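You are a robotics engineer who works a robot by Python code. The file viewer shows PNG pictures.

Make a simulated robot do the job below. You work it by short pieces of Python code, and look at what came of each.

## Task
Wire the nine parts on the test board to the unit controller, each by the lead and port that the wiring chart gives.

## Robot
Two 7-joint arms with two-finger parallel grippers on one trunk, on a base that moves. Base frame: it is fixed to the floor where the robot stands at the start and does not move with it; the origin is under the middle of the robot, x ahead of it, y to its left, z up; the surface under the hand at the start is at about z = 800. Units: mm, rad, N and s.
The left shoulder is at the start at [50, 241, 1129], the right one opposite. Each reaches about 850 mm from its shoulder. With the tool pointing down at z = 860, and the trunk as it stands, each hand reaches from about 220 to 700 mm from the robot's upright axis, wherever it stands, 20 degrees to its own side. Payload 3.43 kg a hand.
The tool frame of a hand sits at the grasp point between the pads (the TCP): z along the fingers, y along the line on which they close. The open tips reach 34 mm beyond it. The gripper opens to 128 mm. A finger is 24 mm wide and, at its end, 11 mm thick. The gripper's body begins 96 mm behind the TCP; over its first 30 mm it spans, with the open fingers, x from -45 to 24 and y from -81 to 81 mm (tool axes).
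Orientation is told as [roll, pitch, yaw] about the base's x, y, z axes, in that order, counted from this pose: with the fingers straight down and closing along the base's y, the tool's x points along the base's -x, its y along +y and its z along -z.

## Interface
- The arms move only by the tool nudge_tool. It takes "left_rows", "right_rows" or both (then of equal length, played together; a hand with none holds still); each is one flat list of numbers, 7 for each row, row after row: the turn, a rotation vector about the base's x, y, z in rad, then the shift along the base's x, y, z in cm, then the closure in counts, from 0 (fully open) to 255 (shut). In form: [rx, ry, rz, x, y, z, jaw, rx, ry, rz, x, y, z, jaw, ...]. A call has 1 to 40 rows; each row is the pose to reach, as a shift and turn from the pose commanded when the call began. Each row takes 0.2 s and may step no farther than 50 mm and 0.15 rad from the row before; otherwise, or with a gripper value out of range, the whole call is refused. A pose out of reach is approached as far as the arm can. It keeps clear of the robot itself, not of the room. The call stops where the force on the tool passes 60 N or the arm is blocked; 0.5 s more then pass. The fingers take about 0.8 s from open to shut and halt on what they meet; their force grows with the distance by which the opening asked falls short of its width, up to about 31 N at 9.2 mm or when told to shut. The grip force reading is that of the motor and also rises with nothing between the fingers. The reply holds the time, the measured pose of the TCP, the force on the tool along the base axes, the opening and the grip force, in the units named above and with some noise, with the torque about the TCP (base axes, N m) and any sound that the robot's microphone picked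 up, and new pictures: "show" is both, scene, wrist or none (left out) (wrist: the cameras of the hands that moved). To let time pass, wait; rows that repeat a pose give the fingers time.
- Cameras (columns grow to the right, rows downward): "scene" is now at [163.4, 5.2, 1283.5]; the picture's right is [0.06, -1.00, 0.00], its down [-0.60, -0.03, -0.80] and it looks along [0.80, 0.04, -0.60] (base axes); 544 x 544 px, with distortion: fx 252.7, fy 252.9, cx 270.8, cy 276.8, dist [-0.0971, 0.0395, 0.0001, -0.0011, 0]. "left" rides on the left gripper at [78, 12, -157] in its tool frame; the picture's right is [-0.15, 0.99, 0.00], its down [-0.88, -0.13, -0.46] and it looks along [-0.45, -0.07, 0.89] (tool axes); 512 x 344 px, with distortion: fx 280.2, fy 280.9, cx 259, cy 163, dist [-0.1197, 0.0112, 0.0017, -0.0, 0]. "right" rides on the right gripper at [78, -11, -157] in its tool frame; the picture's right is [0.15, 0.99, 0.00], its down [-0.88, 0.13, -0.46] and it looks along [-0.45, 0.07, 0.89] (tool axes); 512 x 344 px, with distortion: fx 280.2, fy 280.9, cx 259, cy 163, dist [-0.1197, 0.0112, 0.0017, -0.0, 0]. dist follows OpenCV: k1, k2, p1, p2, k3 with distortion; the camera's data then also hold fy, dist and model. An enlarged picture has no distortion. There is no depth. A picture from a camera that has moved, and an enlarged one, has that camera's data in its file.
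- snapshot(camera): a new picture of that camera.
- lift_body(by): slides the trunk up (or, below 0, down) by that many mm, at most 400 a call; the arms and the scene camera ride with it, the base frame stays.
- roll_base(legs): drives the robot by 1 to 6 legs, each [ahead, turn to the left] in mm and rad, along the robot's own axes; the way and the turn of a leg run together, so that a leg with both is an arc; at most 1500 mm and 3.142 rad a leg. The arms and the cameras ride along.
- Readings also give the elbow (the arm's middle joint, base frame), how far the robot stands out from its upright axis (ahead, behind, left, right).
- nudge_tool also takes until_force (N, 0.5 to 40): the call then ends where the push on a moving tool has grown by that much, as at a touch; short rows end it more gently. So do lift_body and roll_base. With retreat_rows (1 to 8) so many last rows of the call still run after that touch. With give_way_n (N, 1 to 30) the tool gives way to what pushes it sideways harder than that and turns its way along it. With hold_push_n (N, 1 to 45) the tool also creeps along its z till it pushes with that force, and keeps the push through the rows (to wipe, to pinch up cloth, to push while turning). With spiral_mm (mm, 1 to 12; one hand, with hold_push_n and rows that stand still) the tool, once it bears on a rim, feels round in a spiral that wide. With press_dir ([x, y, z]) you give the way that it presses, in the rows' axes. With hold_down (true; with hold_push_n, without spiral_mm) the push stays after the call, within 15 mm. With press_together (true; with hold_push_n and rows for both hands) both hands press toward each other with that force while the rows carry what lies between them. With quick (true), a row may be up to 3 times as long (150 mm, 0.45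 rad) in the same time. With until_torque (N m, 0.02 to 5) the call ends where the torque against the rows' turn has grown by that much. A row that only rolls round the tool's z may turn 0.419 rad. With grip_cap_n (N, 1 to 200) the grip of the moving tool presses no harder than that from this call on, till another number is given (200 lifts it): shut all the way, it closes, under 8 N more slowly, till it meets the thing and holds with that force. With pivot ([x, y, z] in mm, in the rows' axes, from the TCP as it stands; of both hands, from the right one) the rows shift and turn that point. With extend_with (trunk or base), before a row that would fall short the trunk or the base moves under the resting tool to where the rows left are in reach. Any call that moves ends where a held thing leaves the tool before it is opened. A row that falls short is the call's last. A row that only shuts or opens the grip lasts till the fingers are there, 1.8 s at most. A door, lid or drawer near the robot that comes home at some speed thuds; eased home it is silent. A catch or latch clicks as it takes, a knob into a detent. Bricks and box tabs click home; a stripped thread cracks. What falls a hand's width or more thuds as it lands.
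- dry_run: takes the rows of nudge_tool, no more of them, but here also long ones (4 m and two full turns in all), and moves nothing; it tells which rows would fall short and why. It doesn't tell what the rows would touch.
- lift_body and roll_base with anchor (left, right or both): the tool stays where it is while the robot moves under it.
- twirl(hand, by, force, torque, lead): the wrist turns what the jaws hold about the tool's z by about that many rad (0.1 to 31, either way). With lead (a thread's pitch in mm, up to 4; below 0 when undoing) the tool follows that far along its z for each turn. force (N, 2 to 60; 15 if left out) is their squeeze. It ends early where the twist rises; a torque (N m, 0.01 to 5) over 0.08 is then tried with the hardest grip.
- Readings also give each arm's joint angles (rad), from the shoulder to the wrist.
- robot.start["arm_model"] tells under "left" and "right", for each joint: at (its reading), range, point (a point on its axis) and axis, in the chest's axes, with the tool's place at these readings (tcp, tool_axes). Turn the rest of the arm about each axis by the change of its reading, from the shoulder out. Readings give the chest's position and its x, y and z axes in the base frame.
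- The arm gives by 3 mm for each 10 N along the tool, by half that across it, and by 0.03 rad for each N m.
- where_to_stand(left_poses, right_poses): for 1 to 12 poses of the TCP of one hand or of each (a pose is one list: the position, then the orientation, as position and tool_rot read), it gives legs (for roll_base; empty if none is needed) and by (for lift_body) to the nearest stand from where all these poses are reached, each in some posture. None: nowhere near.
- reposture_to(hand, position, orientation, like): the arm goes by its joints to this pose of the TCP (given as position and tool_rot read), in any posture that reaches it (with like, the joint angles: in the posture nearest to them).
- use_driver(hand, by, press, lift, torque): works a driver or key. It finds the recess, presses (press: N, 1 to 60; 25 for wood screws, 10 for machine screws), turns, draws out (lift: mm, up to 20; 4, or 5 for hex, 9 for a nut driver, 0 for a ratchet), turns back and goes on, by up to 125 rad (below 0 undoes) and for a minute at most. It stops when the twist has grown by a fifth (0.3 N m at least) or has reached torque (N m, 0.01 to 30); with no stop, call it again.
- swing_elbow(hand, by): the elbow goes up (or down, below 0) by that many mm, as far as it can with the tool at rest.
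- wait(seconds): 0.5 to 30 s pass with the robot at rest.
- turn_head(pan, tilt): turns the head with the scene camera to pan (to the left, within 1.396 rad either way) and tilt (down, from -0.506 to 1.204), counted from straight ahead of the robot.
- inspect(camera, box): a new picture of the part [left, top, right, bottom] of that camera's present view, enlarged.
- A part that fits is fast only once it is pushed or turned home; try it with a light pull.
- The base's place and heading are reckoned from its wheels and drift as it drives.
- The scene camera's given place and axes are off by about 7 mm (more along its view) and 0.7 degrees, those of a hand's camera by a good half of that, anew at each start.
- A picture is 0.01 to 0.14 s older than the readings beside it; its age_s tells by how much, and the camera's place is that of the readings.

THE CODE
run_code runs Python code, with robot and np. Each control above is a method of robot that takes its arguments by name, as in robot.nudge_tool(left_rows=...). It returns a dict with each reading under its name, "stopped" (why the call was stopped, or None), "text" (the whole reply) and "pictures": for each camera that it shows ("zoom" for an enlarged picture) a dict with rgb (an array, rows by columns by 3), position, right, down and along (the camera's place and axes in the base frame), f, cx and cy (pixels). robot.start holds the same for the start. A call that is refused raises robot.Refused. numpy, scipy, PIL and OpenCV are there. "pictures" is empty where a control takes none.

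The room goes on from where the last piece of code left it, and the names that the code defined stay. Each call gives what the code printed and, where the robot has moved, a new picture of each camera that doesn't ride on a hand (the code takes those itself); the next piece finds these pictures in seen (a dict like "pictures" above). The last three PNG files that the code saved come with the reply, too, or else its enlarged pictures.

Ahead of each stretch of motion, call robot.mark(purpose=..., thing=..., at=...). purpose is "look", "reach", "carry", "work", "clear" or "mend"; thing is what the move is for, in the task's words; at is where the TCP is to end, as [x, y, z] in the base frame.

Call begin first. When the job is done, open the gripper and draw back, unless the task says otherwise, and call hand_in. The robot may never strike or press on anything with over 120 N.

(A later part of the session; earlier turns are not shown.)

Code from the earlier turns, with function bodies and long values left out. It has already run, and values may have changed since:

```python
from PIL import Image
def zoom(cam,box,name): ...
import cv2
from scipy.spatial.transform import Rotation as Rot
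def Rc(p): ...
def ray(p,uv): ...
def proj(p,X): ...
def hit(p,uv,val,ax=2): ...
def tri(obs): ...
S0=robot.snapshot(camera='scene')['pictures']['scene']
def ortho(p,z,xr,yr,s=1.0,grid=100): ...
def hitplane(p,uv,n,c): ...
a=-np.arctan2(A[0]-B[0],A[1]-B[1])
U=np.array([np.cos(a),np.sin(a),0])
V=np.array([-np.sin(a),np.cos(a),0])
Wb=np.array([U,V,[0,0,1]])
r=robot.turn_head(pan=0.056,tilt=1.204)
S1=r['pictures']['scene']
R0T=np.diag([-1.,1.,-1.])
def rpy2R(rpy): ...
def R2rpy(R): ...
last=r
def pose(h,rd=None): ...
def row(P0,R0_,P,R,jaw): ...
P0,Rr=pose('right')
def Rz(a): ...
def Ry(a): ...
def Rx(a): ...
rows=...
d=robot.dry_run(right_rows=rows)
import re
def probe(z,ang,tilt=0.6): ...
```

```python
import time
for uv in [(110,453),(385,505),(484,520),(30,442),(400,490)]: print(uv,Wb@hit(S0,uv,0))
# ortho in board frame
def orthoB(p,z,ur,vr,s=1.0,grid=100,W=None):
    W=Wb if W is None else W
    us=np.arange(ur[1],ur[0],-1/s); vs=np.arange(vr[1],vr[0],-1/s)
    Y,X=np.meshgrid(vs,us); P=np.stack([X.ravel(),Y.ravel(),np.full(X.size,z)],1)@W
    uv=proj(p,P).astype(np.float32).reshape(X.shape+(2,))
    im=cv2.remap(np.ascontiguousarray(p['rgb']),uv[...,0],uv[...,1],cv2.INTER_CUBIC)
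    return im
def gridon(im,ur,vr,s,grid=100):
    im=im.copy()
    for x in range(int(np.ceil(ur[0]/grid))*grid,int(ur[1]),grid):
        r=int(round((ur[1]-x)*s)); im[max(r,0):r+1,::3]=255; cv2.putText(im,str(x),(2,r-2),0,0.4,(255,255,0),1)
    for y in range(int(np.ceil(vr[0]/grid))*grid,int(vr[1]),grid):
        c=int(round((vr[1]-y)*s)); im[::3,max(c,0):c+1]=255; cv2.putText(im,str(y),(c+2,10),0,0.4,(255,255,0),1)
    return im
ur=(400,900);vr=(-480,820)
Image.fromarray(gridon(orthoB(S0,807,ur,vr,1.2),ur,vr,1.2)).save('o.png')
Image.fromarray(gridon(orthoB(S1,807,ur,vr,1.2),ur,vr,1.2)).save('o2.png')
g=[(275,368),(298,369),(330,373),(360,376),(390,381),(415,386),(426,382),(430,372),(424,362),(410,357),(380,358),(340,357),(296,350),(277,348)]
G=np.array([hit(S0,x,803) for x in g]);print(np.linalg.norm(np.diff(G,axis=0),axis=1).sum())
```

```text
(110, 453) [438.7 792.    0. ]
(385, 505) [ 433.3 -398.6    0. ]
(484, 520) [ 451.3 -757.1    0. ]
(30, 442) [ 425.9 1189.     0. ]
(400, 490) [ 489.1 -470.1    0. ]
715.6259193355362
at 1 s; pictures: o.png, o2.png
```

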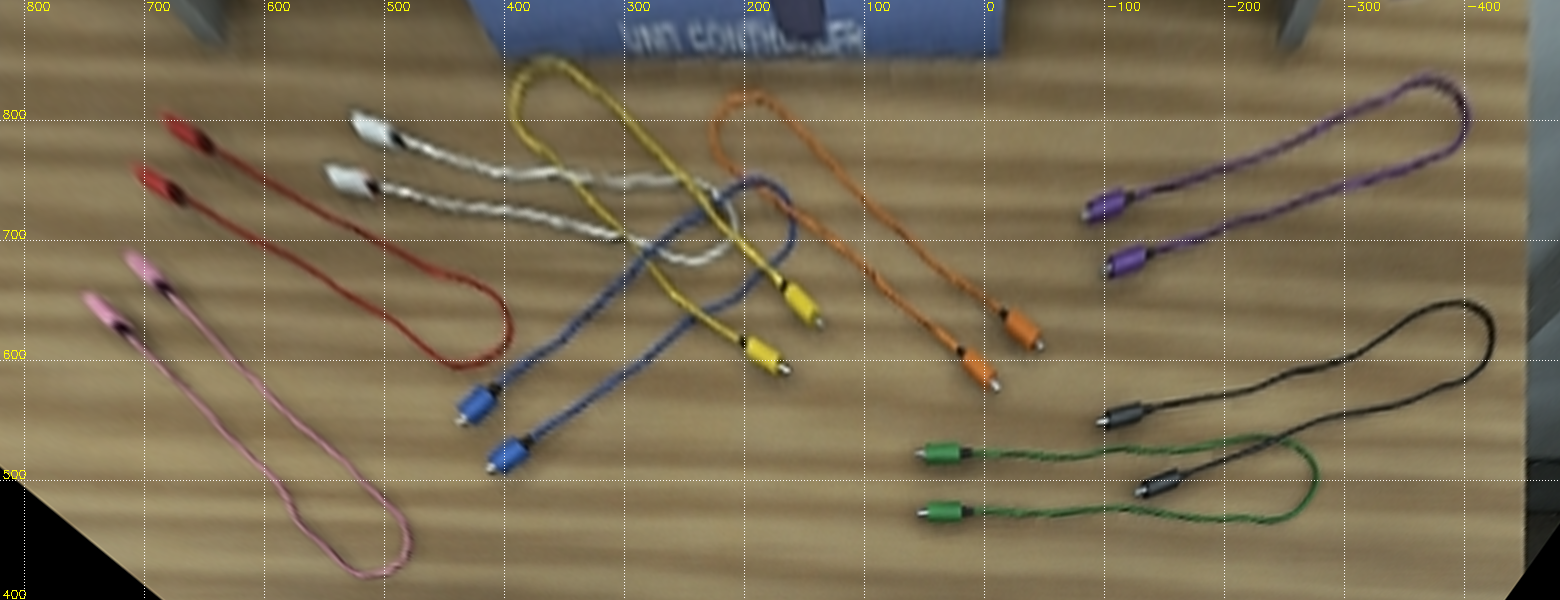

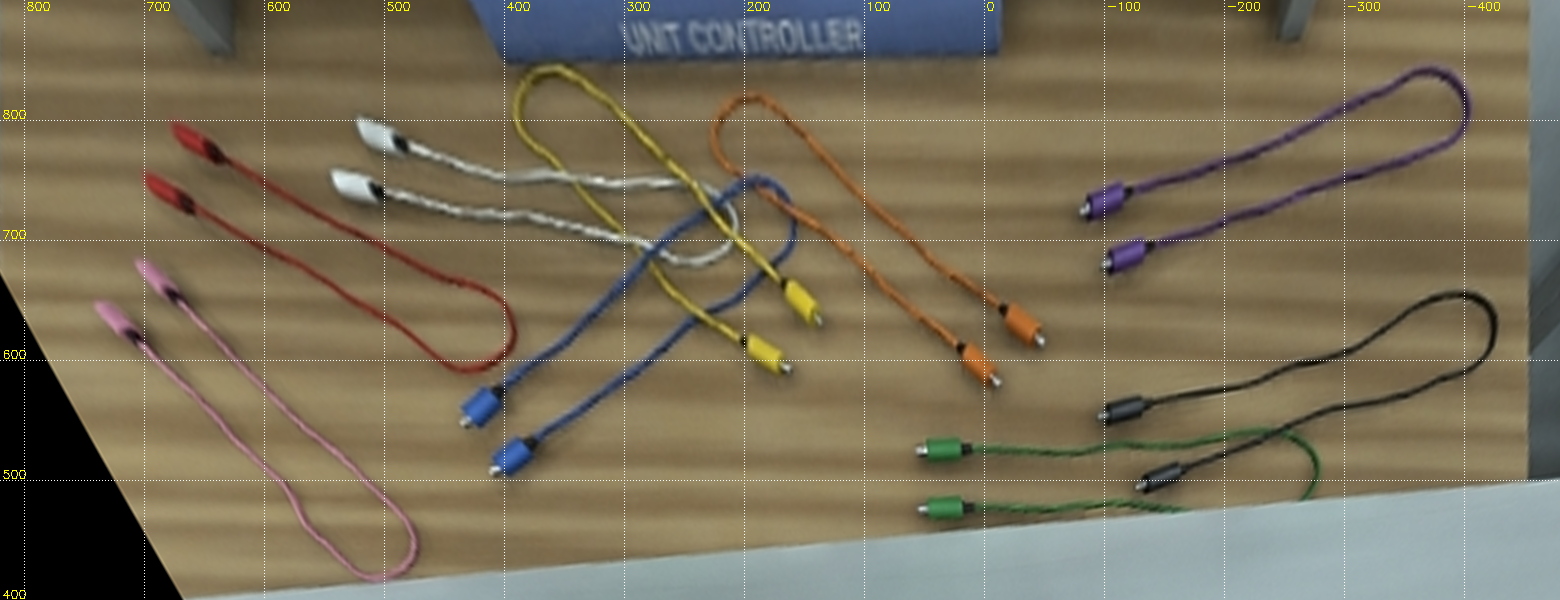

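```python
from scipy.optimize import least_squares
AM={h:{k:np.array(v,float) for k,v in robot.start['arm_model'][h].items()} for h in ('left','right')}
def rod(a,t):
    K=np.array([[0,-a[2],a[1]],[a[2],0,-a[0]],[-a[1],a[0],0]]); return np.eye(3)+np.sin(t)*K+(1-np.cos(t))*K@K
for h in AM: AM[h]['axis']/=np.linalg.norm(AM[h]['axis'],axis=1)[:,None]
def fk(h,q):
    m=AM[h];R=np.eye(3);t=np.zeros(3);pts=[];axs=[]
    for i in range(7):
        p=R@m['point'][i]+t;a=R@m['axis'][i];pts.append(p);axs.append(a)
        Q=rod(a,q[i]-m['at'][i]);R=Q@R;t=Q@(t-p)+p
    return R@m['tcp']+t,R@m['tool_axes'].T,np.array(pts),np.array(axs)
def ik(h,P,R,q0,it=60,center=0.15):
    m=AM[h];lo,hi=m['range'].T;q=np.clip(np.array(q0,float),lo,hi);mid=(lo+hi)/2;hw=(hi-lo)/2
    for k in range(it):
        p,Rq,pts,axs=fk(h,q)
        e=np.r_[(P-p)/300,Rot.from_matrix(R@Rq.T).as_rotvec()]
        J=np.vstack([np.cross(axs,p-pts).T/300,axs.T])
        Ji=J.T@np.linalg.inv(J@J.T+1e-3*np.eye(6))
        g=-((q-mid)/hw)**5*center*(k<it-12)
        dq=Ji@e+(np.eye(7)-np.linalg.pinv(J)@J)@g
        dq*=min(1,0.4/np.abs(dq).max()) if np.abs(dq).max()>0 else 1
        q=np.clip(q+dq,lo,hi)
    p,Rq,pts,axs=fk(h,q)
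    err=np.linalg.norm(P-p)+300*np.linalg.norm(Rot.from_matrix(R@Rq.T).as_rotvec())
    return q,err,np.minimum(q-lo,hi-q),pts
def toolR(yaw,th,roll=0.):
    # plug axis along yaw (horizontal); roll>0 leans the wrist to the plug's right (-v)
    return Rz(yaw)@Rx(roll)@Ry(-th)@R0T
TIP=34.
PL=dict(yR=(649,153,-138),yL=(604,183,-117),bU=(564,421,135),bL=(521,395,122),wF=(793,508,70),wN=(750,528,78),rF=(787,665,58),rN=(746,688,58),
 kF=(556,-114,103),kN=(499,-145,113),gF=(525,35,90),gN=(476,35,90),pF=(731,-102,111),pN=(685,-119,109),oN=(596,5,-135),oF=(628,-32,-130),nF=(672,696,45),nN=(640,731,47))
PORTV={i+1:374.8-44.5*i for i in range(9)}
PARTS=['lamp','yarn','drum','splicer','wax','tension','cradle','arm','bobbin'];PARTV={n:586-97.2*i for i,n in enumerate(PARTS)}
rng=np.random.default_rng(0)
def feas(h,tip,R,base,n=6,seeds=None):
    u0,v0,hd,zc=base;B=Rz(hd)
    P=B.T@(np.array(tip,float)-TIP*R[:,2]-[u0,v0,zc]);Rl=B.T@R
    best=None;lo,hi=AM[h]['range'].T
    for k in range(n):
        q0=AM[h]['at'] if k==0 else lo+(hi-lo)*rng.uniform(0.15,0.85,7)
        q,e,mg,pts=ik(h,P,Rl,q0,40)
        if e<3 and (best is None or mg.min()>best[0]): best=(mg.min(),q,pts[3]+[0,0,zc])
    return best
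th=np.radians(30)
t0=time.time()
for h,base,picks,socks in [('right',(165,200,np.radians(30),1190),['yR','bU','bL','oN','oF','pF','pN','kF','kN','gF','gN'],[1,2,3,5,7,9,'drum','yarn','splicer','wax','tension']),
                           ('left',(165,200,np.radians(-30),1190),['yR','yL','bU','bL','wF','wN','rF','rN','nF','nN','oN'],[3,4,5,6,7,8,'lamp','splicer','cradle','arm','bobbin'])]:
    for k in picks:
        u,v,y=PL[k];b=feas(h,(u,v,807),toolR(np.radians(y),th),base,4);print(h,k,b and (round(b[0],2),b[1],b[2].round()))
    for s in socks:
        tip=(847,PORTV[s],844) if isinstance(s,int) else (847,PARTV[s],946)
        for roll in (0,25,45):
            b=feas(h,tip,toolR(0,th,np.radians(roll)*(1 if h=='right' else -1)),base,3)
            if b and b[0]>0.15: break
        print(h,s,roll,b and (round(b[0],2),b[1],b[2].round()))
print(time.time()-t0)
```

```text
right yR (np.float64(0.38), array([ 1.5,  0.7, -1.9,  1.4, -1.3,  1.6,  0.4]), array([ 304., -417., 1160.]))
right bU None
right bL (np.float64(0.68), array([ 0.8,  0.6, -1.1,  1.8,  1.2, -1.3, -0.6]), array([ 251., -397., 1012.]))
right oN (np.float64(0.37), array([ 1.4,  1.2, -1.9,  1.8, -1.5,  1.6,  0.4]), array([ 189., -518., 1163.]))
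right oF (np.float64(0.34), array([ 1.4,  1.2, -1.9,  1.8, -1.6,  1.7,  0.2]), array([ 175., -524., 1165.]))
right pF (np.float64(0.19), array([-1. ,  1.7,  0.3,  1.1,  2.5, -1.2, -2.1]), array([ 100., -548., 1202.]))
right pN (np.float64(0.49), array([ 1.6,  1.7, -2.1,  1.3, -0.9,  1.2,  1.2]), array([  26., -551., 1180.]))
right kF (np.float64(0.3), array([ 1.6,  0.5,  2.1,  1.9, -1.7, -1.6,  2.7]), array([ 318., -398., 1182.]))
right kN (np.float64(0.47), array([ 2. ,  0.8,  2.1,  1.9,  1. ,  1.1, -0.6]), array([ 246., -469., 1269.]))
right gF (np.float64(0.16), array([-0.8,  0.4,  0.7,  2.3,  1.3, -1.6, -1.1]), array([-127., -385.,  979.]))
right gN (np.float64(0.05), array([-0.8,  0.2,  0.8,  2.5,  1.2, -1.7, -1.2]), array([-153., -313.,  967.]))
right 1 0 (np.float64(0.72), array([ 1.5,  0.3, -1.8,  1.1, -2.1,  1.2, -1.6]), array([ 349., -319., 1160.]))
right 2 0 (np.float64(0.74), array([ 1.5,  0.5, -1.8,  1.3, -2.1,  1.2, -1.6]), array([ 334., -364., 1162.]))
right 3 0 (np.float64(0.7), array([ 1.5,  0.6, -1.8,  1.5, -2.2,  1.2, -1.6]), array([ 313., -404., 1162.]))
right 5 0 (np.float64(0.63), array([ 1.4,  0.9, -1.7,  1.7, -2.2,  1.2, -1.7]), array([ 257., -471., 1157.]))
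right 7 0 (np.float64(0.6), array([ 1.3,  1.2, -1.6,  1.8, -2.3,  1.2, -1.8]), array([ 188., -517., 1156.]))
right 9 0 (np.float64(0.66), array([ 1.1,  1.4, -1.4,  1.8,  0.9, -1.1,  1.2]), array([ 116., -543., 1157.]))
right drum 0 (np.float64(0.66), array([ 1.7,  0.3, -1.8,  1.1, -1.9,  1.3, -1.7]), array([ 352., -312., 1215.]))
right yarn 0 (np.float64(0.19), array([ 1.6, -0.2, -1.7,  0.3, -1.9,  1.3, -2. ]), array([ 349., -157., 1189.]))
right splicer 0 (np.float64(0.64), array([ 1.7,  0.6, -1.8,  1.5, -2. ,  1.4, -1.7]), array([ 312., -406., 1215.]))
right wax 0 (np.float64(0.66), array([ 1.7,  0.9, -1.8,  1.7, -2. ,  1.3, -1.7]), array([ 251., -477., 1214.]))
right tension 0 (np.float64(0.63), array([ 1.5,  1.2, -1.5,  1.9,  1.1, -1.4,  1.2]), array([ 173., -526., 1185.]))
left yR (np.float64(0.49), array([ 0.8,  0.8, -0.8,  1.5, -1.6,  1.5,  1.8]), array([ 213.,  458., 1039.]))
left yL (np.float64(0.06), array([ 1.9, -0.3,  2.5,  1.9,  1.6,  1.2,  0.1]), array([ 336.,  148., 1268.]))
left bU (np.float64(0.09), array([ 1.9, -0.3,  2.5,  2. ,  0.8,  0.8, -1.2]), array([ 340.,  158., 1265.]))
left bL None
left wF (np.float64(0.31), array([ 0.5,  0. ,  0.7,  1.6, -0.8, -1.7,  0.8]), array([211., 258., 925.]))
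left wN (np.float64(0.25), array([ 0.6, -0.1,  0.9,  1.8, -1. , -1.6,  0.8]), array([230., 211., 939.]))
left rF (np.float64(0.88), array([ 0.3,  1.7, -0.9,  1.6,  1. , -1. ,  1.9]), array([  55.,  551., 1211.]))
left rN (np.float64(0.76), array([ 0.5,  1.8, -1.2,  1.8,  1. , -0.9,  1.9]), array([  31.,  547., 1239.]))
left nF (np.float64(0.51), array([ 0.8,  2. , -1.7,  2. ,  0.7, -0.7,  1.9]), array([ -33.,  529., 1274.]))
left nN (np.float64(0.51), array([ 1.4,  0.4,  2. ,  2. , -0.7, -1.1, -1.3]), array([ 326.,  369., 1126.]))
left oN (np.float64(0.74), array([ 1.1,  0.6, -1.3,  1.4,  1.6, -1.3, -1.1]), array([ 291.,  387., 1059.]))
left 3 0 (np.float64(0.59), array([ 1.6,  1.1, -2. ,  1.8, -2.2,  1.1, -1.7]), array([ 203.,  511., 1187.]))
left 4 0 (np.float64(0.3), array([ 0.4,  0.2,  0.1,  1.7, -0.1, -1.7,  0.4]), array([197., 296., 922.]))
left 5 0 (np.float64(0.57), array([ 1. ,  0.8, -1.2,  1.7,  0.7, -1.4,  1.3]), array([ 241.,  460., 1080.]))
left 6 0 (np.float64(0.32), array([ 0.6,  0.2, -0.3,  1.6,  0. , -1.7,  0.7]), array([236., 309., 951.]))
left 7 0 (np.float64(0.65), array([ 1.3,  0.6, -1.5,  1.4,  0.8, -1.4,  1.5]), array([ 307.,  402., 1121.]))
left 8 0 (np.float64(0.71), array([ 1.5,  0.5, -1.8,  1.3, -2.1,  1.3, -1.6]), array([ 335.,  359., 1153.]))
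left lamp 0 (np.float64(0.59), array([-0.6,  1.2,  0.9,  1.7,  1.1, -1.4,  0.3]), array([   3.,  532., 1092.]))
left splicer 0 (np.float64(0.34), array([-0.7,  2.2,  0.4,  1.9,  1.3, -0.9,  1.4]), array([ 194.,  483., 1321.]))
left cradle 0 (np.float64(0.37), array([ 1.3,  0.2, -1.1,  1.1,  0.6, -1.6,  1.2]), array([ 348.,  294., 1119.]))
left arm 25 (np.float64(0.4), array([ 1. ,  0. , -0.5,  1.1,  0.2, -1.4,  1.1]), array([ 324.,  231., 1044.]))
left bobbin 45 (np.float64(0.55), array([ 1.4,  0.1, -1.4,  0.9, -2.3,  0.7, -1.4]), array([ 353.,  266., 1128.]))
7.702596664428711
at 1 s; pictures: none, as the robot has not moved
```

```python
def feasb(h,tip,R,base,seeds):
    u0,v0,hd,zc=base;B=Rz(hd)
    P=B.T@(np.array(tip,float)-TIP*R[:,2]-[u0,v0,zc]);Rl=B.T@R
    best=None
    for q0 in seeds:
        q,e,mg,pts=ik(h,P,Rl,q0,50,0.3)
        if e<3 and np.sign(q[5])==np.sign(q0[5]) and (best is None or mg.min()>best[0]): best=(round(float(mg.min()),2),q,(pts[3]+[0,0,zc]).round())
    return best
sA=[[1.5,.7,-1.8,1.4,-1.5,1.4,j] for j in (-1.5,0.5)]
sB=[[1.2,.9,-1.5,1.5,1.2,-1.3,j] for j in (1.3,-1.0)]+[[0.5,1.5,-0.9,1.6,1.0,-1.0,j] for j in (1.5,-1.5)]
th=np.radians(25)
for zc in (1130,1200):
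  print('---',zc)
  for h,base,picks,socks,sd in [('right',(160,197,np.radians(30),zc),['yR','yL','oN','oF'],[2,3,5],sA),
                           ('right',(160,197,np.radians(30),zc),['bU','bL','pF','pN','kF','kN','gF','gN'],[1,3,7,9,'drum','yarn','tension'],sB),
                           ('left',(160,197,np.radians(-33),zc),['yR','yL','wF','wN','rF','rN','nF','nN','oN','oF'],[4,8,'lamp','cradle','arm','bobbin'],sB)]:
    for k in picks:
        u,v,y=PL[k];print(h,k,feasb(h,(u,v,807),toolR(np.radians(y),th),base,sd))
    for s in socks:
        tip=(847,PORTV[s],844) if isinstance(s,int) else (847,PARTV[s],946)
        for roll in (0,25,45):
            b=feasb(h,tip,toolR(0,th,np.radians(roll)*(1 if h=='right' else -1)),base,sd[:2])
            if b and b[0]>0.25: break
        print(h,s,roll,b)
```

```text
--- 1130
right yR (0.33, array([ 1.6,  0.8, -1.9,  1.5, -1.3,  1.7,  0.5]), array([ 288., -441., 1133.]))
right yL (0.36, array([ 1.7,  0.6, -1.9,  1.7, -1.3,  1.6,  0.4]), array([ 312., -408., 1144.]))
right oN (0.26, array([ 1.5,  1.3, -1.7,  2. , -1.5,  1.8,  0.5]), array([ 158., -532., 1118.]))
right oF (0.23, array([ 1.5,  1.3, -1.7,  1.9, -1.6,  1.8,  0.2]), array([ 143., -537., 1118.]))
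right 2 0 (0.71, array([ 1.6,  0.5, -1.8,  1.2, -1.9,  1.3, -1.8]), array([ 336., -362., 1137.]))
right 3 0 (0.7, array([ 1.6,  0.6, -1.8,  1.4, -1.9,  1.3, -1.7]), array([ 315., -403., 1136.]))
right 5 0 (0.69, array([ 1.6,  0.9, -1.7,  1.6, -2. ,  1.3, -1.8]), array([ 261., -469., 1129.]))
right bU (0.71, array([ 1.3,  0.5, -1.4,  1.5,  1.6, -1.3, -0.8]), array([ 322., -366., 1048.]))
right bL (0.63, array([ 1.1,  0.6, -1.3,  1.9,  1.4, -1.3, -0.4]), array([ 296., -397., 1022.]))
right pF (0.64, array([ 0.6,  1.6, -0.9,  1.3,  2.1, -1.4, -1.8]), array([  59., -552., 1138.]))
right pN (0.71, array([ 1.1,  1.8, -1.5,  1.5,  2.1, -1.3, -1.8]), array([  10., -548., 1152.]))
right kF (0.37, array([ 1.2,  2.2, -1.7,  2. ,  2.1, -1.1, -1.7]), array([-106., -504., 1184.]))
right kN (0.24, array([ 1.2,  2.3, -1.7,  2. ,  2.1, -1.2, -2. ]), array([-136., -481., 1197.]))
right gF (0.03, array([ 0.9,  2.1, -1.5,  2.5,  1.7, -0.7, -0.8]), array([ -51., -521., 1219.]))
right gN None
right 1 0 (0.59, array([ 1.5,  0.3, -1.5,  1.1,  1. , -1.4,  1.3]), array([ 349., -319., 1097.]))
right 3 0 (0.58, array([ 1.5,  0.6, -1.5,  1.4,  1.1, -1.4,  1.3]), array([ 312., -405., 1100.]))
right 7 0 (0.64, array([ 1.3,  1.1, -1.4,  1.7,  1.1, -1.4,  1.2]), array([ 192., -515., 1097.]))
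right 9 0 (0.72, array([ 1.2,  1.4, -1.3,  1.8,  1.1, -1.3,  1. ]), array([ 125., -542., 1107.]))
right drum 0 (0.49, array([ 1.7,  0.2, -1.6,  1. ,  1.2, -1.5,  1.2]), array([ 354., -297., 1163.]))
right yarn 25 (0.66, array([ 1.5,  0.3, -1.3,  1. ,  1.1, -1.2,  1.4]), array([ 354., -302., 1117.]))
right tension 0 (0.48, array([ 1.6,  1.2, -1.5,  1.7,  1.2, -1.5,  1.1]), array([ 190., -518., 1143.]))
left yR (0.63, array([ 1.2,  1.1, -1.3,  1.7,  1.8, -1.4, -1.3]), array([ 210.,  500., 1070.]))
left yL (0.43, array([ 0.7,  1.3, -0.9,  2.1,  1.6, -1.3, -0.8]), array([ 133.,  531., 1056.]))
left wF (0.42, array([ 1.1,  1.5, -1.3,  1.7,  1.1, -1.6,  2.1]), array([  97.,  548., 1112.]))
left wN (0.41, array([ 1. ,  1.6, -1.2,  1.8,  1.2, -1.6,  2.2]), array([  70.,  551., 1125.]))
left rF (0.74, array([ 0.9,  1.8, -1.3,  1.6,  1.2, -1.1,  1.6]), array([   8.,  546., 1172.]))
left rN (0.6, array([ 0.9,  2. , -1.4,  1.7,  1.3, -1. ,  1.6]), array([ -24.,  535., 1198.]))
left nF (0.34, array([ 0.8,  2.2, -1.6,  2. ,  1.2, -0.7,  1.5]), array([ -76.,  499., 1248.]))
left nN (0.27, array([ 0.4,  2.3, -1.6,  2. ,  1.2, -0.4,  1.6]), array([ -31.,  486., 1303.]))
left oN (0.7, array([ 1.2,  0.7, -1.4,  1.6,  1.7, -1.3, -0.9]), array([ 296.,  414., 1051.]))
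left oF (0.69, array([ 1.3,  0.5, -1.3,  1.4,  1.6, -1.3, -0.9]), array([ 314.,  384., 1050.]))
left 4 0 (0.61, array([ 1.3,  1.1, -1.4,  1.7,  1.1, -1.4,  1.2]), array([ 202.,  510., 1098.]))
left 8 0 (0.57, array([ 1.5,  0.6, -1.5,  1.3,  1.1, -1.4,  1.4]), array([ 321.,  390., 1101.]))
left lamp 0 (0.7, array([ 1.2,  1.9, -1.1,  1.6,  1.5, -1.2,  0.3]), array([ -15.,  543., 1164.]))
left cradle 0 (0.49, array([ 1.7,  0.3, -1.6,  1.1,  1.2, -1.5,  1.3]), array([ 346.,  328., 1166.]))
left arm 25 (0.76, array([ 1.5,  0.4, -1.3,  1.1,  1.1, -1.2,  1.4]), array([ 346.,  333., 1115.]))
left bobbin 45 (0.64, array([ 1.4,  0.2, -1.2,  1. ,  1. , -0.9,  1.5]), array([ 351.,  297., 1075.]))
--- 1200
right yR (0.41, array([ 1.4,  0.7, -1.8,  1.4, -1.4,  1.6,  0.5]), array([ 291., -432., 1158.]))
right yL (0.42, array([ 1.5,  0.6, -1.9,  1.6, -1.5,  1.6,  0.4]), array([ 314., -401., 1164.]))
right oN (0.39, array([ 1.3,  1.2, -1.7,  1.9, -1.6,  1.6,  0.4]), array([ 169., -525., 1159.]))
right oF (0.38, array([ 1.2,  1.3, -1.7,  1.8, -1.7,  1.6,  0.2]), array([ 155., -531., 1163.]))
right 2 0 (0.78, array([ 1.5,  0.4, -1.8,  1.2, -2. ,  1.2, -1.7]), array([ 338., -354., 1168.]))
right 3 0 (0.79, array([ 1.5,  0.6, -1.8,  1.3, -2. ,  1.2, -1.7]), array([ 318., -395., 1169.]))
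right 5 0 (0.76, array([ 1.4,  0.9, -1.7,  1.6, -2.1,  1.2, -1.8]), array([ 265., -463., 1166.]))
right bU (0.78, array([ 1.1,  0.4, -1.4,  1.5,  1.5, -1.2, -0.9]), array([ 311., -357., 1077.]))
right bL (0.72, array([ 1.1,  0.6, -1.4,  1.8,  1.3, -1.1, -0.5]), array([ 288., -394., 1072.]))
right pF (0.75, array([ 0.3,  1.5, -0.8,  1.2,  2.1, -1.3, -1.9]), array([  74., -550., 1174.]))
right pN (0.63, array([ 1. ,  1.7, -1.5,  1.4,  2.2, -1.1, -1.9]), array([  38., -552., 1209.]))
right kF (0.52, array([ 1.1,  2. , -1.9,  1.9,  2.1, -0.9, -1.8]), array([ -65., -525., 1251.]))
right kN (0.4, array([ 1.2,  2.2, -1.9,  2. ,  2.1, -0.9, -2. ]), array([ -98., -508., 1258.]))
right gF (0.14, array([ 0.3,  1.9, -1.2,  2.4,  1.5, -0.3, -0.6]), array([  32., -539., 1287.]))
right gN (0.02, array([ 0.4,  1.9, -1.5,  2.5,  1. , -0.3, -0.3]), array([  16., -537., 1290.]))
right 1 0 (0.67, array([ 1.3,  0.3, -1.4,  1. ,  0.9, -1.3,  1.3]), array([ 343., -308., 1121.]))
right 3 0 (0.65, array([ 1.3,  0.6, -1.4,  1.3,  0.9, -1.4,  1.3]), array([ 308., -397., 1123.]))
right 7 0 (0.76, array([ 1.1,  1.1, -1.3,  1.7,  0.9, -1.2,  1.2]), array([ 193., -510., 1136.]))
right 9 0 (0.77, array([ 0.9,  1.3, -1.2,  1.7,  1. , -1.1,  1. ]), array([ 129., -538., 1151.]))
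right drum 0 (0.56, array([ 1.5,  0.3, -1.5,  1. ,  1.1, -1.4,  1.3]), array([ 355., -301., 1187.]))
right yarn 25 (0.66, array([ 1.4,  0.3, -1.3,  1. ,  1. , -1.1,  1.4]), array([ 350., -302., 1145.]))
right tension 0 (0.59, array([ 1.4,  1.2, -1.4,  1.8,  1.1, -1.4,  1.1]), array([ 187., -520., 1181.]))
left yR (0.73, array([ 1. ,  1. , -1.3,  1.6,  1.7, -1.3, -1.3]), array([ 210.,  491., 1108.]))
left yL (0.52, array([ 0.6,  1.2, -0.9,  2. ,  1.5, -1.1, -0.8]), array([ 131.,  523., 1097.]))
left wF (0.58, array([ 0.9,  1.4, -1.3,  1.6,  1. , -1.4,  2.1]), array([ 111.,  543., 1160.]))
left wN (0.57, array([ 0.8,  1.5, -1.3,  1.7,  1.1, -1.4,  2.3]), array([  87.,  549., 1175.]))
left rF (0.85, array([ 0.7,  1.7, -1.4,  1.5,  1.2, -0.9,  1.7]), array([  36.,  551., 1223.]))
left rN (0.73, array([ 0.7,  1.8, -1.4,  1.7,  1.2, -0.8,  1.8]), array([  12.,  545., 1251.]))
left nF (0.52, array([ 0.7,  2. , -1.7,  1.9,  0.9, -0.6,  1.8]), array([ -29.,  525., 1297.]))
left nN (0.46, array([ 0.6,  2.1, -1.7,  1.9,  0.8, -0.4,  1.9]), array([ -31.,  518., 1315.]))
left oN (0.77, array([ 1.1,  0.6, -1.3,  1.5,  1.6, -1.2, -1. ]), array([ 287.,  404., 1083.]))
left oF (0.77, array([ 1.1,  0.5, -1.3,  1.3,  1.5, -1.2, -1. ]), array([ 305.,  372., 1082.]))
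left 4 0 (0.72, array([ 1.1,  1.1, -1.4,  1.7,  0.9, -1.3,  1.3]), array([ 202.,  504., 1134.]))
left 8 0 (0.64, array([ 1.3,  0.5, -1.4,  1.3,  0.9, -1.4,  1.4]), array([ 316.,  382., 1123.]))
left lamp 0 (0.7, array([ 1.1,  1.9, -1.3,  1.6,  1.5, -1. ,  0.4]), array([ -13.,  543., 1235.]))
left cradle 0 (0.55, array([ 1.5,  0.4, -1.5,  1.1,  1.1, -1.5,  1.3]), array([ 347.,  331., 1190.]))
left arm 25 (0.76, array([ 1.4,  0.4, -1.3,  1.1,  1. , -1.2,  1.4]), array([ 341.,  332., 1142.]))
left bobbin 45 (0.62, array([ 1.2,  0.2, -1.1,  0.9,  0.9, -0.8,  1.5]), array([ 343.,  290., 1109.]))
at 1 s; pictures: none, as the robot has not moved
```

```python
robot.mark(purpose='reach',thing='the leads on the table (stand at the middle of the test board)',at=[535,285,1251])
robot.turn_head(pan=-0.42,tilt=0.62)
r=robot.lift_body(by=70); print(r['stopped'])
r=robot.roll_base(legs=[[0,0.798],[252,0],[0,-0.394]]); last=r
print(r['text'])
```

```text
None
time_s: 9.4
left_position: [389.6, 685.6, 1315.7]
left_tool_rot: [0.001, 0.0, 0.415]
left_force: [0.3, 0.8, -0.2]
left_torque: [-0.02, -0.03, 0.0]
left_grip_width: 127.9
left_gripper_force: 0.0
left_joint angles: [-0.265, 2.431, 0.639, 1.281, 2.349, -1.946, 0.269]
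left_elbow: [119.6, 627.6, 1430.0]
right_position: [532.6, 290.0, 1251.1]
right_tool_rot: [0.0, -0.002, 0.411]
right_force: [-0.1, 0.9, 0.4]
right_torque: [0.01, 0.02, 0.0]
right_grip_width: 128.0
right_gripper_force: 0.0
right_joint angles: [2.068, 0.271, -1.251, 1.504, -1.072, 2.009, -1.714]
right_elbow: [585.4, 28.3, 1352.0]
trunk travel left (down, up): [-370.0, 31.0]
robot x, y, heading: [178.4, 178.5, 0.412]
stands out: [442.0, 280.0, 506.0, 372.0]
chest position: [176.3, 180.8, 1199.9]
chest axes: [[0.9163, 0.4004, 0.0002], [-0.4004, 0.9163, -0.0004], [-0.0003, 0.0003, 1.0]]
head pan, tilt: [-0.421, 0.62]
at 9 s; pictures: scene
```

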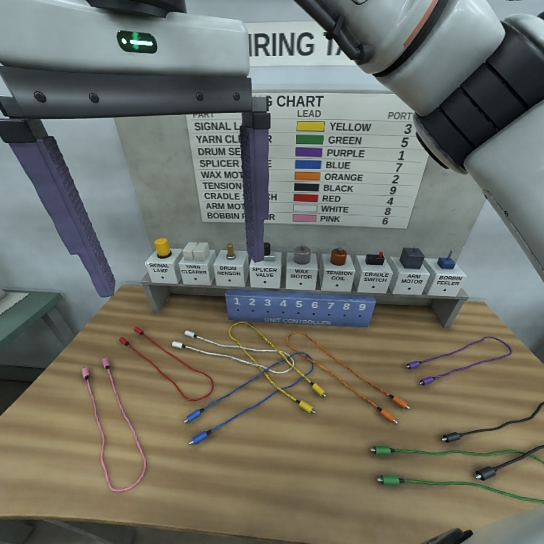

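```python
S2=robot.snapshot(camera='scene')['pictures']['scene']
z1=zoom('scene',[180,85,425,235],'z1.png')
z2=zoom('scene',[215,250,385,335],'z2.png')
R2=robot.snapshot(camera='right')['pictures']['right']; Image.fromarray(R2['rgb']).resize((1024,688),Image.BICUBIC).save('r.png')
```

```text
at 9 s; pictures: z1.png, z2.png, r.png
```

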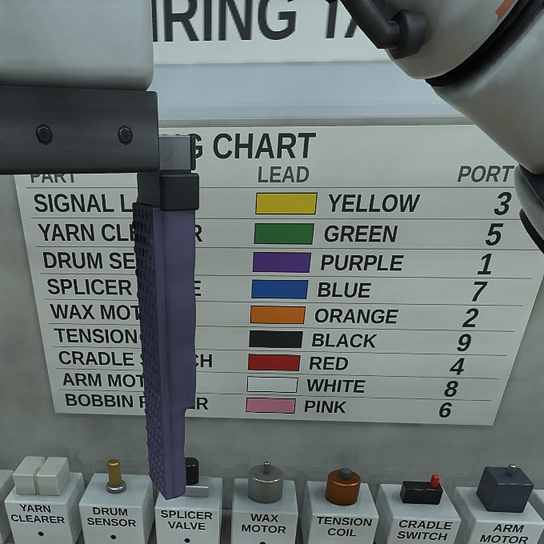

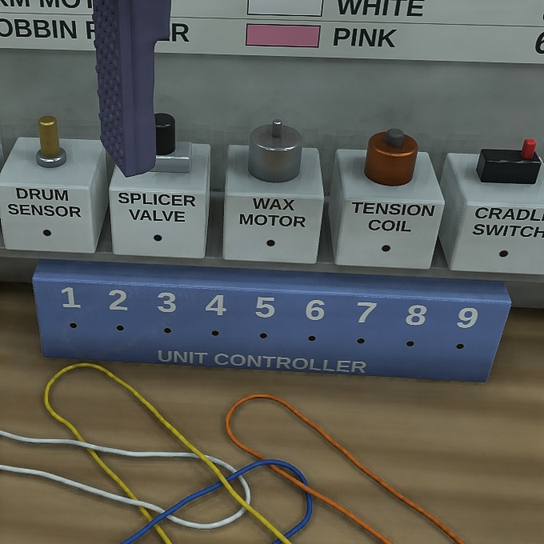

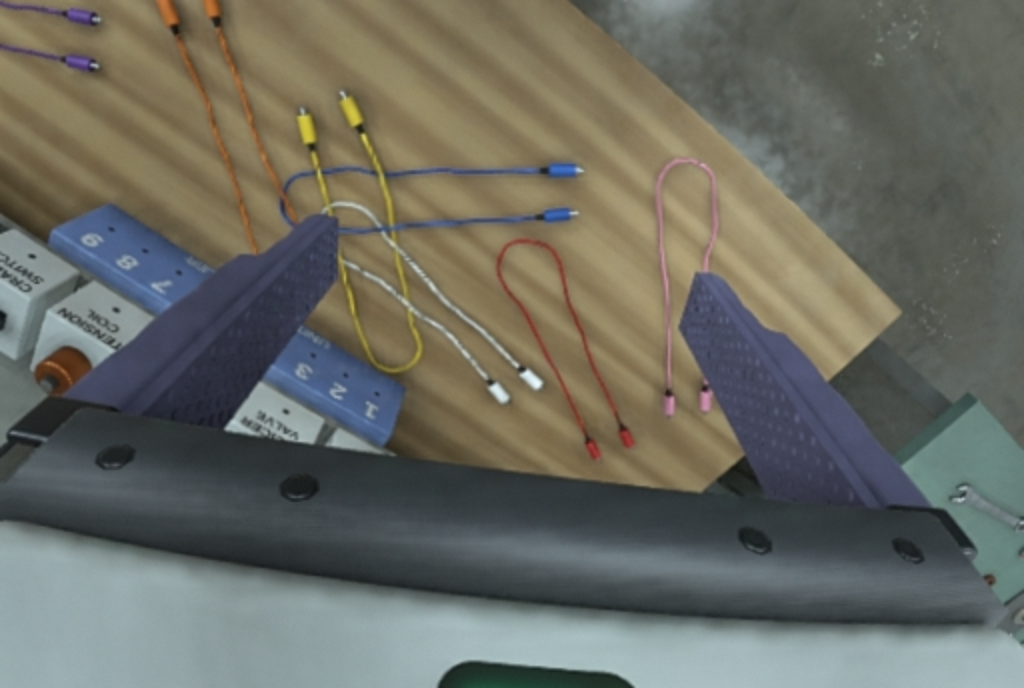

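```python
from scipy import ndimage as ndi
CHART=dict(yellow=('lamp',3),green=('yarn',5),purple=('drum',1),blue=('splicer',7),orange=('wax',2),black=('tension',9),red=('cradle',4),white=('arm',8),pink=('bobbin',6))
MOUNT={c:np.zeros(6) for c in ('left','right','scene')}
SIZE=dict(left=(512,344),right=(512,344),scene=(544,544))
def cor(p,cam=None,m=None):
    m=MOUNT[cam or p['cam']] if m is None else m
    R=Rc(p);q=dict(p);R2_=R@Rot.from_rotvec(m[3:]).as_matrix()
    q['position']=np.array(p['position'],float)+R@m[:3];q['right'],q['down'],q['along']=R2_.T
    return q
def snap(cam):
    p=robot.snapshot(camera=cam)['pictures'][cam];p=dict(p);p['cam']=cam;return p
def zoomat(full,X,mag=6):
    cam=full['cam'];c=cor(full)
    if (np.array(X)-c['position'])@c['along']<30: return None
    d=(np.array(X)-c['position'])@Rc(c)
    if np.hypot(d[0],d[1])/d[2]>1.5: return None
    uv=proj(c,X);W,H=SIZE[cam]
    if not(3<uv[0]<W-3 and 3<uv[1]<H-3): return None
    w,h=W/mag,H/mag
    l=np.clip(uv[0]-w/2,0,W-w);t=np.clip(uv[1]-h/2,0,H-h)
    z=dict(robot.inspect(camera=cam,box=[int(l),int(t),int(l+w),int(t+h)])['pictures']['zoom']);z['cam']=cam
    return z
def pproj(p,X):
    c=(np.atleast_2d(X)-p['position'])@np.array([p['right'],p['down'],p['along']]).T
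    return np.stack([p['cx']+p['f']*c[:,0]/c[:,2],p['cy']+p['f']*c[:,1]/c[:,2]],1)
# board: x,y of port 5, yaw, z of ports, port pitch, part du, part dv, part z, part pitch
BOARD=np.array([*(861.6*U+197*V)[:2],a,844,44.5,0,0,946,97.2])
SOCK=list(range(1,10))+PARTS
def sock(s,B=None):
    B=BOARD if B is None else B
    u=np.array([np.cos(B[2]),np.sin(B[2]),0]);v=np.array([-u[1],u[0],0]);o=np.array([B[0],B[1],0])
    if isinstance(s,str): return o+u*B[5]+v*(B[6]+(4-PARTS.index(s))*B[8])+[0,0,B[7]]
    return o+v*(5-s)*B[4]+[0,0,B[3]]
def findhole(z,X,tol=12.):
    c=cor(z);uv=pproj(c,X)[0];dist=(X-c['position'])@c['along'];sc=z['f']/dist
    u=np.array([np.cos(BOARD[2]),np.sin(BOARD[2]),0]);v=np.array([-u[1],u[0],0])
    t=np.linspace(0,2*np.pi,40,endpoint=False);ring=pproj(c,X+3*np.outer(np.cos(t),v)+3*np.outer(np.sin(t),[0,0,1]))
    area=cv2.contourArea(ring.astype(np.float32));cov0=np.cov(ring.T)/2
    g=cv2.GaussianBlur(z['rgb'].astype(np.float32).max(2),(0,0),0.7)
    bg=cv2.medianBlur(g.astype(np.uint8),min(int(sc*9)*2+1,255)).astype(np.float32)
    lab,n=ndi.label(g<0.62*bg);best=None
    for i,sl in enumerate(ndi.find_objects(lab)):
        m=lab[sl]==i+1;A=m.sum()
        if not 0.55*area<A<1.6*area: continue
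        if sl[0].start==0 or sl[1].start==0 or sl[0].stop==g.shape[0] or sl[1].stop==g.shape[1]: continue
        m=ndi.binary_fill_holes(m);yy,xx=np.nonzero(m);ce=np.array([xx.mean()+sl[1].start,yy.mean()+sl[0].start])
        cv=np.cov(xx,yy);fill=m.sum()/(4*np.pi*np.sqrt(max(np.linalg.det(cv),1e-6)))
        ev=np.linalg.eigvals(np.linalg.solve(cov0,cv)).real
        d=np.linalg.norm(ce-uv)/sc
        if fill>0.96 and ev.max()/ev.min()<1.6 and d<tol and (best is None or d<best[1]): best=(ce,d,3*np.sqrt(m.sum()/area))
    return best
def seeholes(full,which=None,tol=12.,mag=6):
    out=[]
    for s in (which or SOCK):
        X=sock(s);z=zoomat(full,X,mag)
        if z is None: continue
        b=findhole(z,X,tol)
        if b is not None: out.append(dict(s=s,z={k:v for k,v in z.items() if k!='rgb'},uv=b[0],r=b[2],d=b[1],crop=crop(z['rgb'],b[0],40)))
    return out
def crop(im,uv,h):
    M=np.float32([[1,0,h-uv[0]],[0,1,h-uv[1]]]);c=cv2.warpAffine(im,M,(2*h,2*h));c[h,h]=(255,0,0);return c
def sheet(ims,name,ncol=9):
    H=max(i.shape[0] for i in ims);W=max(i.shape[1] for i in ims);nr=(len(ims)+ncol-1)//ncol
    S=np.zeros((nr*H,min(ncol,len(ims))*W,3),np.uint8)
    for k,i in enumerate(ims): S[(k//ncol)*H:(k//ncol)*H+i.shape[0],(k%ncol)*W:(k%ncol)*W+i.shape[1]]=i
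    Image.fromarray(S).save(name)
fs=snap('scene');fr=snap('right');fl=snap('left')
hs=seeholes(fs,tol=20);hr=seeholes(fr,tol=20);hl=seeholes(fl,tol=20)
for hh in (hs,hr,hl): print([(o['s'],round(o['d'],1),round(o['r'],1)) for o in hh])
sheet([o['crop'] for o in hs+hr+hl],'h.png')
Image.fromarray(fl['rgb']).save('l.png')
```

```text
[(1, np.float64(4.3), np.float64(3.4)), (2, np.float64(4.1), np.float64(3.3)), (3, np.float64(3.9), np.float64(3.4)), (4, np.float64(3.8), np.float64(3.4)), (5, np.float64(3.6), np.float64(3.4)), (6, np.float64(3.5), np.float64(3.4)), (7, np.float64(3.3), np.float64(3.4)), (8, np.float64(3.2), np.float64(3.4)), (9, np.float64(3.1), np.float64(3.4)), ('lamp', np.float64(1.5), np.float64(3.5)), ('yarn', np.float64(2.1), np.float64(3.5)), ('drum', np.float64(2.6), np.float64(3.5)), ('splicer', np.float64(2.7), np.float64(3.5)), ('wax', np.float64(2.9), np.float64(3.6)), ('tension', np.float64(2.8), np.float64(3.6)), ('cradle', np.float64(2.4), np.float64(3.5)), ('arm', np.float64(2.2), np.float64(3.6)), ('bobbin', np.float64(2.2), np.float64(3.5))]
[(1, np.float64(12.8), np.float64(3.3)), (2, np.float64(12.9), np.float64(3.3)), (3, np.float64(13.2), np.float64(3.3)), (7, np.float64(14.5), np.float64(3.3)), (8, np.float64(14.9), np.float64(3.2)), (9, np.float64(15.3), np.float64(3.2)), ('splicer', np.float64(9.4), np.float64(3.4)), ('tension', np.float64(11.5), np.float64(3.4)), ('cradle', np.float64(12.8), np.float64(3.4))]
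[('drum', np.float64(18.1), np.float64(3.4)), ('splicer', np.float64(19.0), np.float64(3.4))]
at 9 s; pictures: h.png, l.png
```

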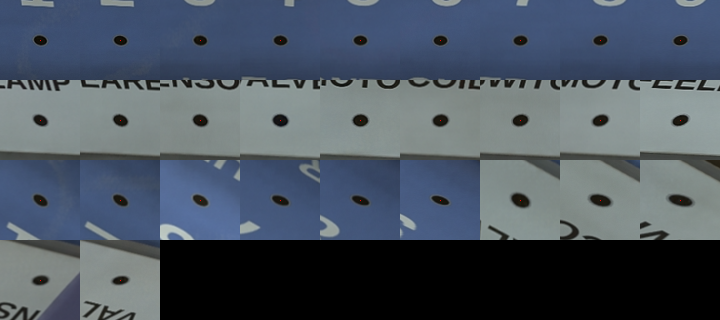

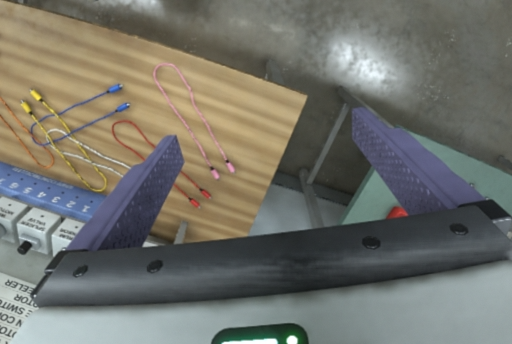

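```python
COL=dict(y=(200,180,35),b=(45,95,185),w=(200,205,205),r=(170,35,35),k=(45,50,55),g=(50,130,65),p=(105,60,160),o=(200,105,35),n=(205,125,160))
PR,PLEN=7.0,28.0
TZ=800.
def axis_of(yaw,pitch=0.): return np.array([np.cos(yaw)*np.cos(pitch),np.sin(yaw)*np.cos(pitch),np.sin(pitch)])
TT=np.linspace(0,2*np.pi,48,endpoint=False)
def cylpts(C,ax,R=None,L=None):
    R=R or PR;L=L or PLEN
    e1=np.cross(ax,[0,0,1.]);e1/=np.linalg.norm(e1);e2=np.cross(ax,e1)
    ring=R*(np.outer(np.cos(TT),e1)+np.outer(np.sin(TT),e2))
    return np.vstack([C+ax*L/2+ring,C-ax*L/2+ring])
DIRS=np.stack([np.cos(np.linspace(0,2*np.pi,36,endpoint=False)),np.sin(np.linspace(0,2*np.pi,36,endpoint=False))],1)
def chroma(rgb):
    x=np.log(np.asarray(rgb,np.float32)+6);return np.stack([x[...,0]-x[...,1],x[...,2]-x[...,1]],-1)
def findplug(z,key,C,yaw,tol=25.):
    c=cor(z);uv=pproj(c,C)[0];sc=z['f']/((C-c['position'])@c['along'])
    im=cv2.GaussianBlur(z['rgb'].astype(np.float32),(0,0),max(0.8,sc*0.12));ch=chroma(im)
    names=list(COL);refs=[chroma(COL[k]) for k in names]+[chroma((130,110,75)),chroma((75,72,105))]
    fg=chroma(COL[key[0]]);bg=refs[-2];best=None
    area=cv2.contourArea(cv2.convexHull(pproj(c,cylpts(C,axis_of(yaw))).astype(np.float32)))
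    for it in range(2):
        d=fg-bg;s=((ch-bg)@d)/(d@d);off=np.linalg.norm(ch-bg-s[...,None]*d,axis=-1)/np.linalg.norm(d)
        m=(s>0.5)&(off<0.55)
        if key[0] in 'wk': m&=(s<1.6)
        if key[0]=='w': m&=im.mean(2)>70
        if key[0]=='k': m&=im.mean(2)<130
        m=ndi.binary_fill_holes(cv2.morphologyEx(m.astype(np.uint8),cv2.MORPH_CLOSE,np.ones((3,3)))) if it else m
        k=int(sc*(9.5 if key[0]=='k' else 7))//2*2+1;ker=cv2.getStructuringElement(cv2.MORPH_ELLIPSE,(k,k))
        mo=cv2.morphologyEx(m.astype(np.uint8),cv2.MORPH_OPEN,ker)
        lab,n=ndi.label(mo);best=None
        for i in range(1,n+1):
            yy,xx=np.nonzero(lab==i)
            if not 0.5*area<len(xx)<1.7*area: continue
            dd=np.hypot(xx.mean()-uv[0],yy.mean()-uv[1])/sc
            if dd<tol and (best is None or dd<best[0]): best=(dd,i)
        if best is None: return None
        core=lab==best[1];fg=np.median(ch[core],0)
        k2=int(sc*8)*2+1;ringm=(cv2.dilate(core.astype(np.uint8),np.ones((k2,k2)))>0)&~m
        bg=np.median(ch[ringm],0)
    k3=int(sc*1.3)*2+1
    mm=(cv2.dilate(core.astype(np.uint8),cv2.getStructuringElement(cv2.MORPH_ELLIPSE,(k3,k3)))>0)&m if key[0] not in 'wk' else core
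    yy,xx=np.nonzero(mm)
    if xx.min()==0 or yy.min()==0 or xx.max()==m.shape[1]-1 or yy.max()==m.shape[0]-1: return None
    hull=cv2.convexHull(np.stack([xx,yy],1).astype(np.float32)).reshape(-1,2)
    sup=(hull@DIRS.T).max(0)+0.4
    h=int(sc*26);vis=z['rgb'].copy();cv2.polylines(vis,[hull.round().astype(np.int32)],True,(255,0,255),1)
    return dict(k=key,z={k:v for k,v in z.items() if k!='rgb'},sup=sup,sc=sc,hull=hull,crop=cv2.resize(crop(vis,hull.mean(0),h),(120,120),interpolation=cv2.INTER_AREA))
def supres(o,c,C,ax,R=None,L=None): return ((pproj(c,cylpts(C,ax,R,L))@DIRS.T).max(0)-o['sup'])/o['sc']
PLUG={k:np.array([*(u*U+v*V)[:2],807,np.radians(y)+a]) for k,(u,v,y) in PL.items()}
def seeplugs(full,keys=None,tol=25.,mag=None):
    out=[]
    for k in keys or PLUG:
        C=PLUG[k][:3];dist=np.linalg.norm(C-full['position']);mg=mag or min(6,max(2,dist*SIZE[full['cam']][1]/full['f']/85))
        z=zoomat(full,C,mg)
        if z is None: continue
        o=findplug(z,k,C,PLUG[k][3],tol)
        if o: out.append(o)
    return out
ps=seeplugs(fs);pr=seeplugs(fr);pl=seeplugs(fl)
for x in (ps,pr,pl): print([o['k'] for o in x])
sheet([o['crop'] for o in ps+pr+pl],'p.png',10)
```

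```text
['yR', 'yL', 'bU', 'bL', 'wF', 'wN', 'rF', 'rN', 'kF', 'kN', 'gF', 'gN', 'pF', 'pN', 'oN', 'oF', 'nF', 'nN']
['yR', 'yL', 'bU', 'bL', 'wF', 'wN', 'rF', 'rN', 'pF', 'pN', 'nF', 'nN']
['yR', 'bU', 'bL', 'rF', 'rN', 'nF']
at 9 s; pictures: p.png
```

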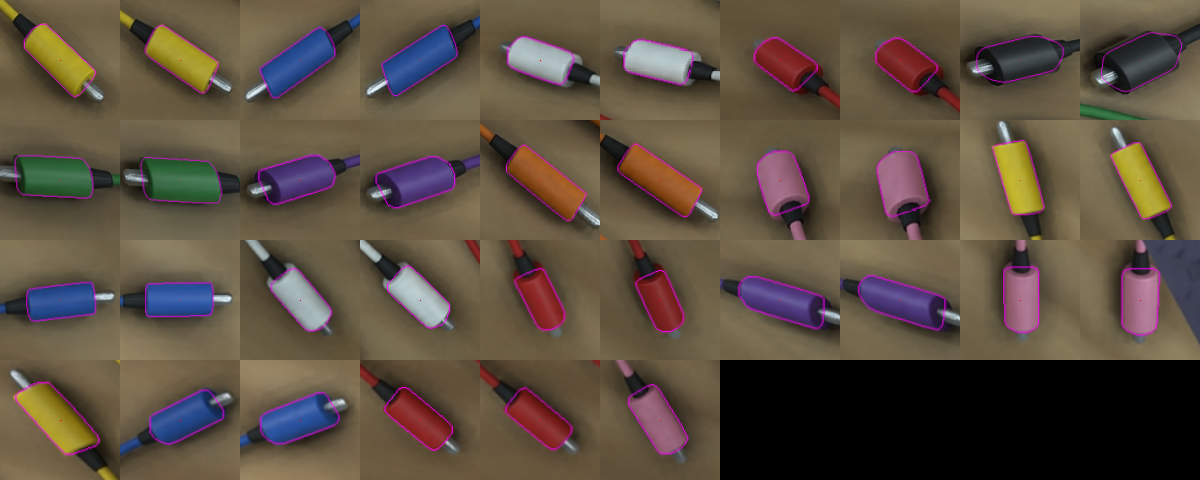

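```python
HOBS=hs+hr+hl;POBS=ps+pr+pl
def bundle(HO,PO,verbose=True):
    global BOARD,TZ,PR,PLEN
    keys=sorted({o['k'] for o in PO});cams=['left','right','scene']
    x0=np.r_[np.concatenate([MOUNT[c] for c in cams]),BOARD,TZ,PR,PLEN,np.concatenate([PLUG[k][[0,1,3]] for k in keys])]
    def res(x,split=False):
        M={c:x[6*i:6*i+6] for i,c in enumerate(cams)};B=x[18:27];tz,pr_,pl_=x[27:30];out=[];o1=[];o2=[]
        cc={}
        def cam(z):
            key=(z['cam'],tuple(z['position']),tuple(z['along']))
            if key not in cc: cc[key]=cor(z,m=M[z['cam']])
            c=dict(cc[key]);c['f'],c['cx'],c['cy']=z['f'],z['cx'],z['cy'];return c
        for o in HO:
            c=cam(o['z']);X=sock(o['s'],B);e=(pproj(c,X)[0]-o['uv'])*((X-c['position'])@c['along'])/c['f'];o1.append(e);out.append(e/0.25)
        for o in PO:
            i=30+3*keys.index(o['k']);e=supres(o,cam(o['z']),np.array([x[i],x[i+1],tz+pr_]),axis_of(x[i+2]),pr_,pl_);o2.append(e);out.append(e/(1.2 if o['k'][0] not in 'wk' else 4))
        for c in cams:
            k=1 if c=='scene' else 0.6
            out.append(M[c]/(k*np.array([5,5,7,.009,.009,.009])))
        if split: return o1,o2
        return np.concatenate(out)
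    sc=np.r_[np.tile([1,1,1,.002,.002,.002],3),1,1,.002,1,.1,1,1,1,.1,1,1,1,np.tile([1,1,.03],len(keys))]
    s=least_squares(res,x0,x_scale=sc,loss='soft_l1',max_nfev=25);x=s.x
    sd=np.sqrt(np.diag(np.linalg.inv(s.jac.T@s.jac)))
    for i,c in enumerate(cams): MOUNT[c]=x[6*i:6*i+6].copy()
    BOARD=x[18:27].copy();TZ,PR,PLEN=x[27:30]
    for j,k in enumerate(keys): PLUG[k]=np.array([x[30+3*j],x[31+3*j],TZ+PR,x[32+3*j]])
    if verbose:
        with np.printoptions(precision=3):
            for i,c in enumerate(cams): print(c,MOUNT[c][:3],np.degrees(MOUNT[c][3:]),'sd',sd[6*i:6*i+3])
            print('board',BOARD,'\n sd',sd[18:27]);print('TZ,PR,PLEN',x[27:30],sd[27:30])
        o1,o2=res(x,True);print('hole rms',np.sqrt(np.mean(np.square(o1))),'plug rms',np.median([np.sqrt(np.mean(e**2)) for e in o2]))
t0=time.time();bundle(HOBS,POBS);print(time.time()-t0)
for k in PLUG: print(k,PLUG[k][:3],round(np.degrees(PLUG[k][3]),1))
```

```text
left [-4.327  6.865 -2.626] [-0.649 -0.406  0.564] sd [6.662 5.472 3.453]
right [-3.098  4.15   0.081] [-0.096 -0.41  -0.232] sd [4.33  4.537 3.14 ]
scene [4.334 3.38  4.392] [ 0.308 -0.344  0.057] sd [4.54  4.347 3.598]
board [875.511 123.891  -0.088 841.576  44.592  -0.418   0.033 948.918  96.282] 
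 sd [10.125  6.126  0.006 10.54   0.791  0.915  0.133  8.74   1.694]
TZ,PR,PLEN [795.555   6.657  27.693] [11.233  0.137  0.516]
hole rms 0.09941936671558389 plug rms 0.5351863350423308
25.297250747680664
yR [657.5  94.5 802.2] -140.7
yL [616.8 128.5 802.2] -126.5
bU [597.2 372.1 802.2] 128.7
bL [552.7 349.2 802.2] 123.2
wF [832.7 439.6 802.2] 65.5
wN [792.7 464.  802.2] 73.2
rF [843.6 597.4 802.2] 55.1
rN [804.  624.  802.2] 54.5
kF [ 543.6 -165.   802.2] 100.9
kN [ 485.2 -192.1  802.2] 109.1
gF [524.3 -12.5 802.2] 87.9
gN [475.9  -9.7 802.2] 87.6
pF [ 718.  -164.1  802.2] 107.1
pN [ 671.1 -177.4  802.2] 107.1
oN [591.6 -47.7 802.2] -137.9
oF [621.  -86.3 802.2] -134.3
nF [729.1 638.6 802.2] 40.1
nN [698.1 675.7 802.2] 40.0
at 9 s; pictures: none, as the robot has not moved
```

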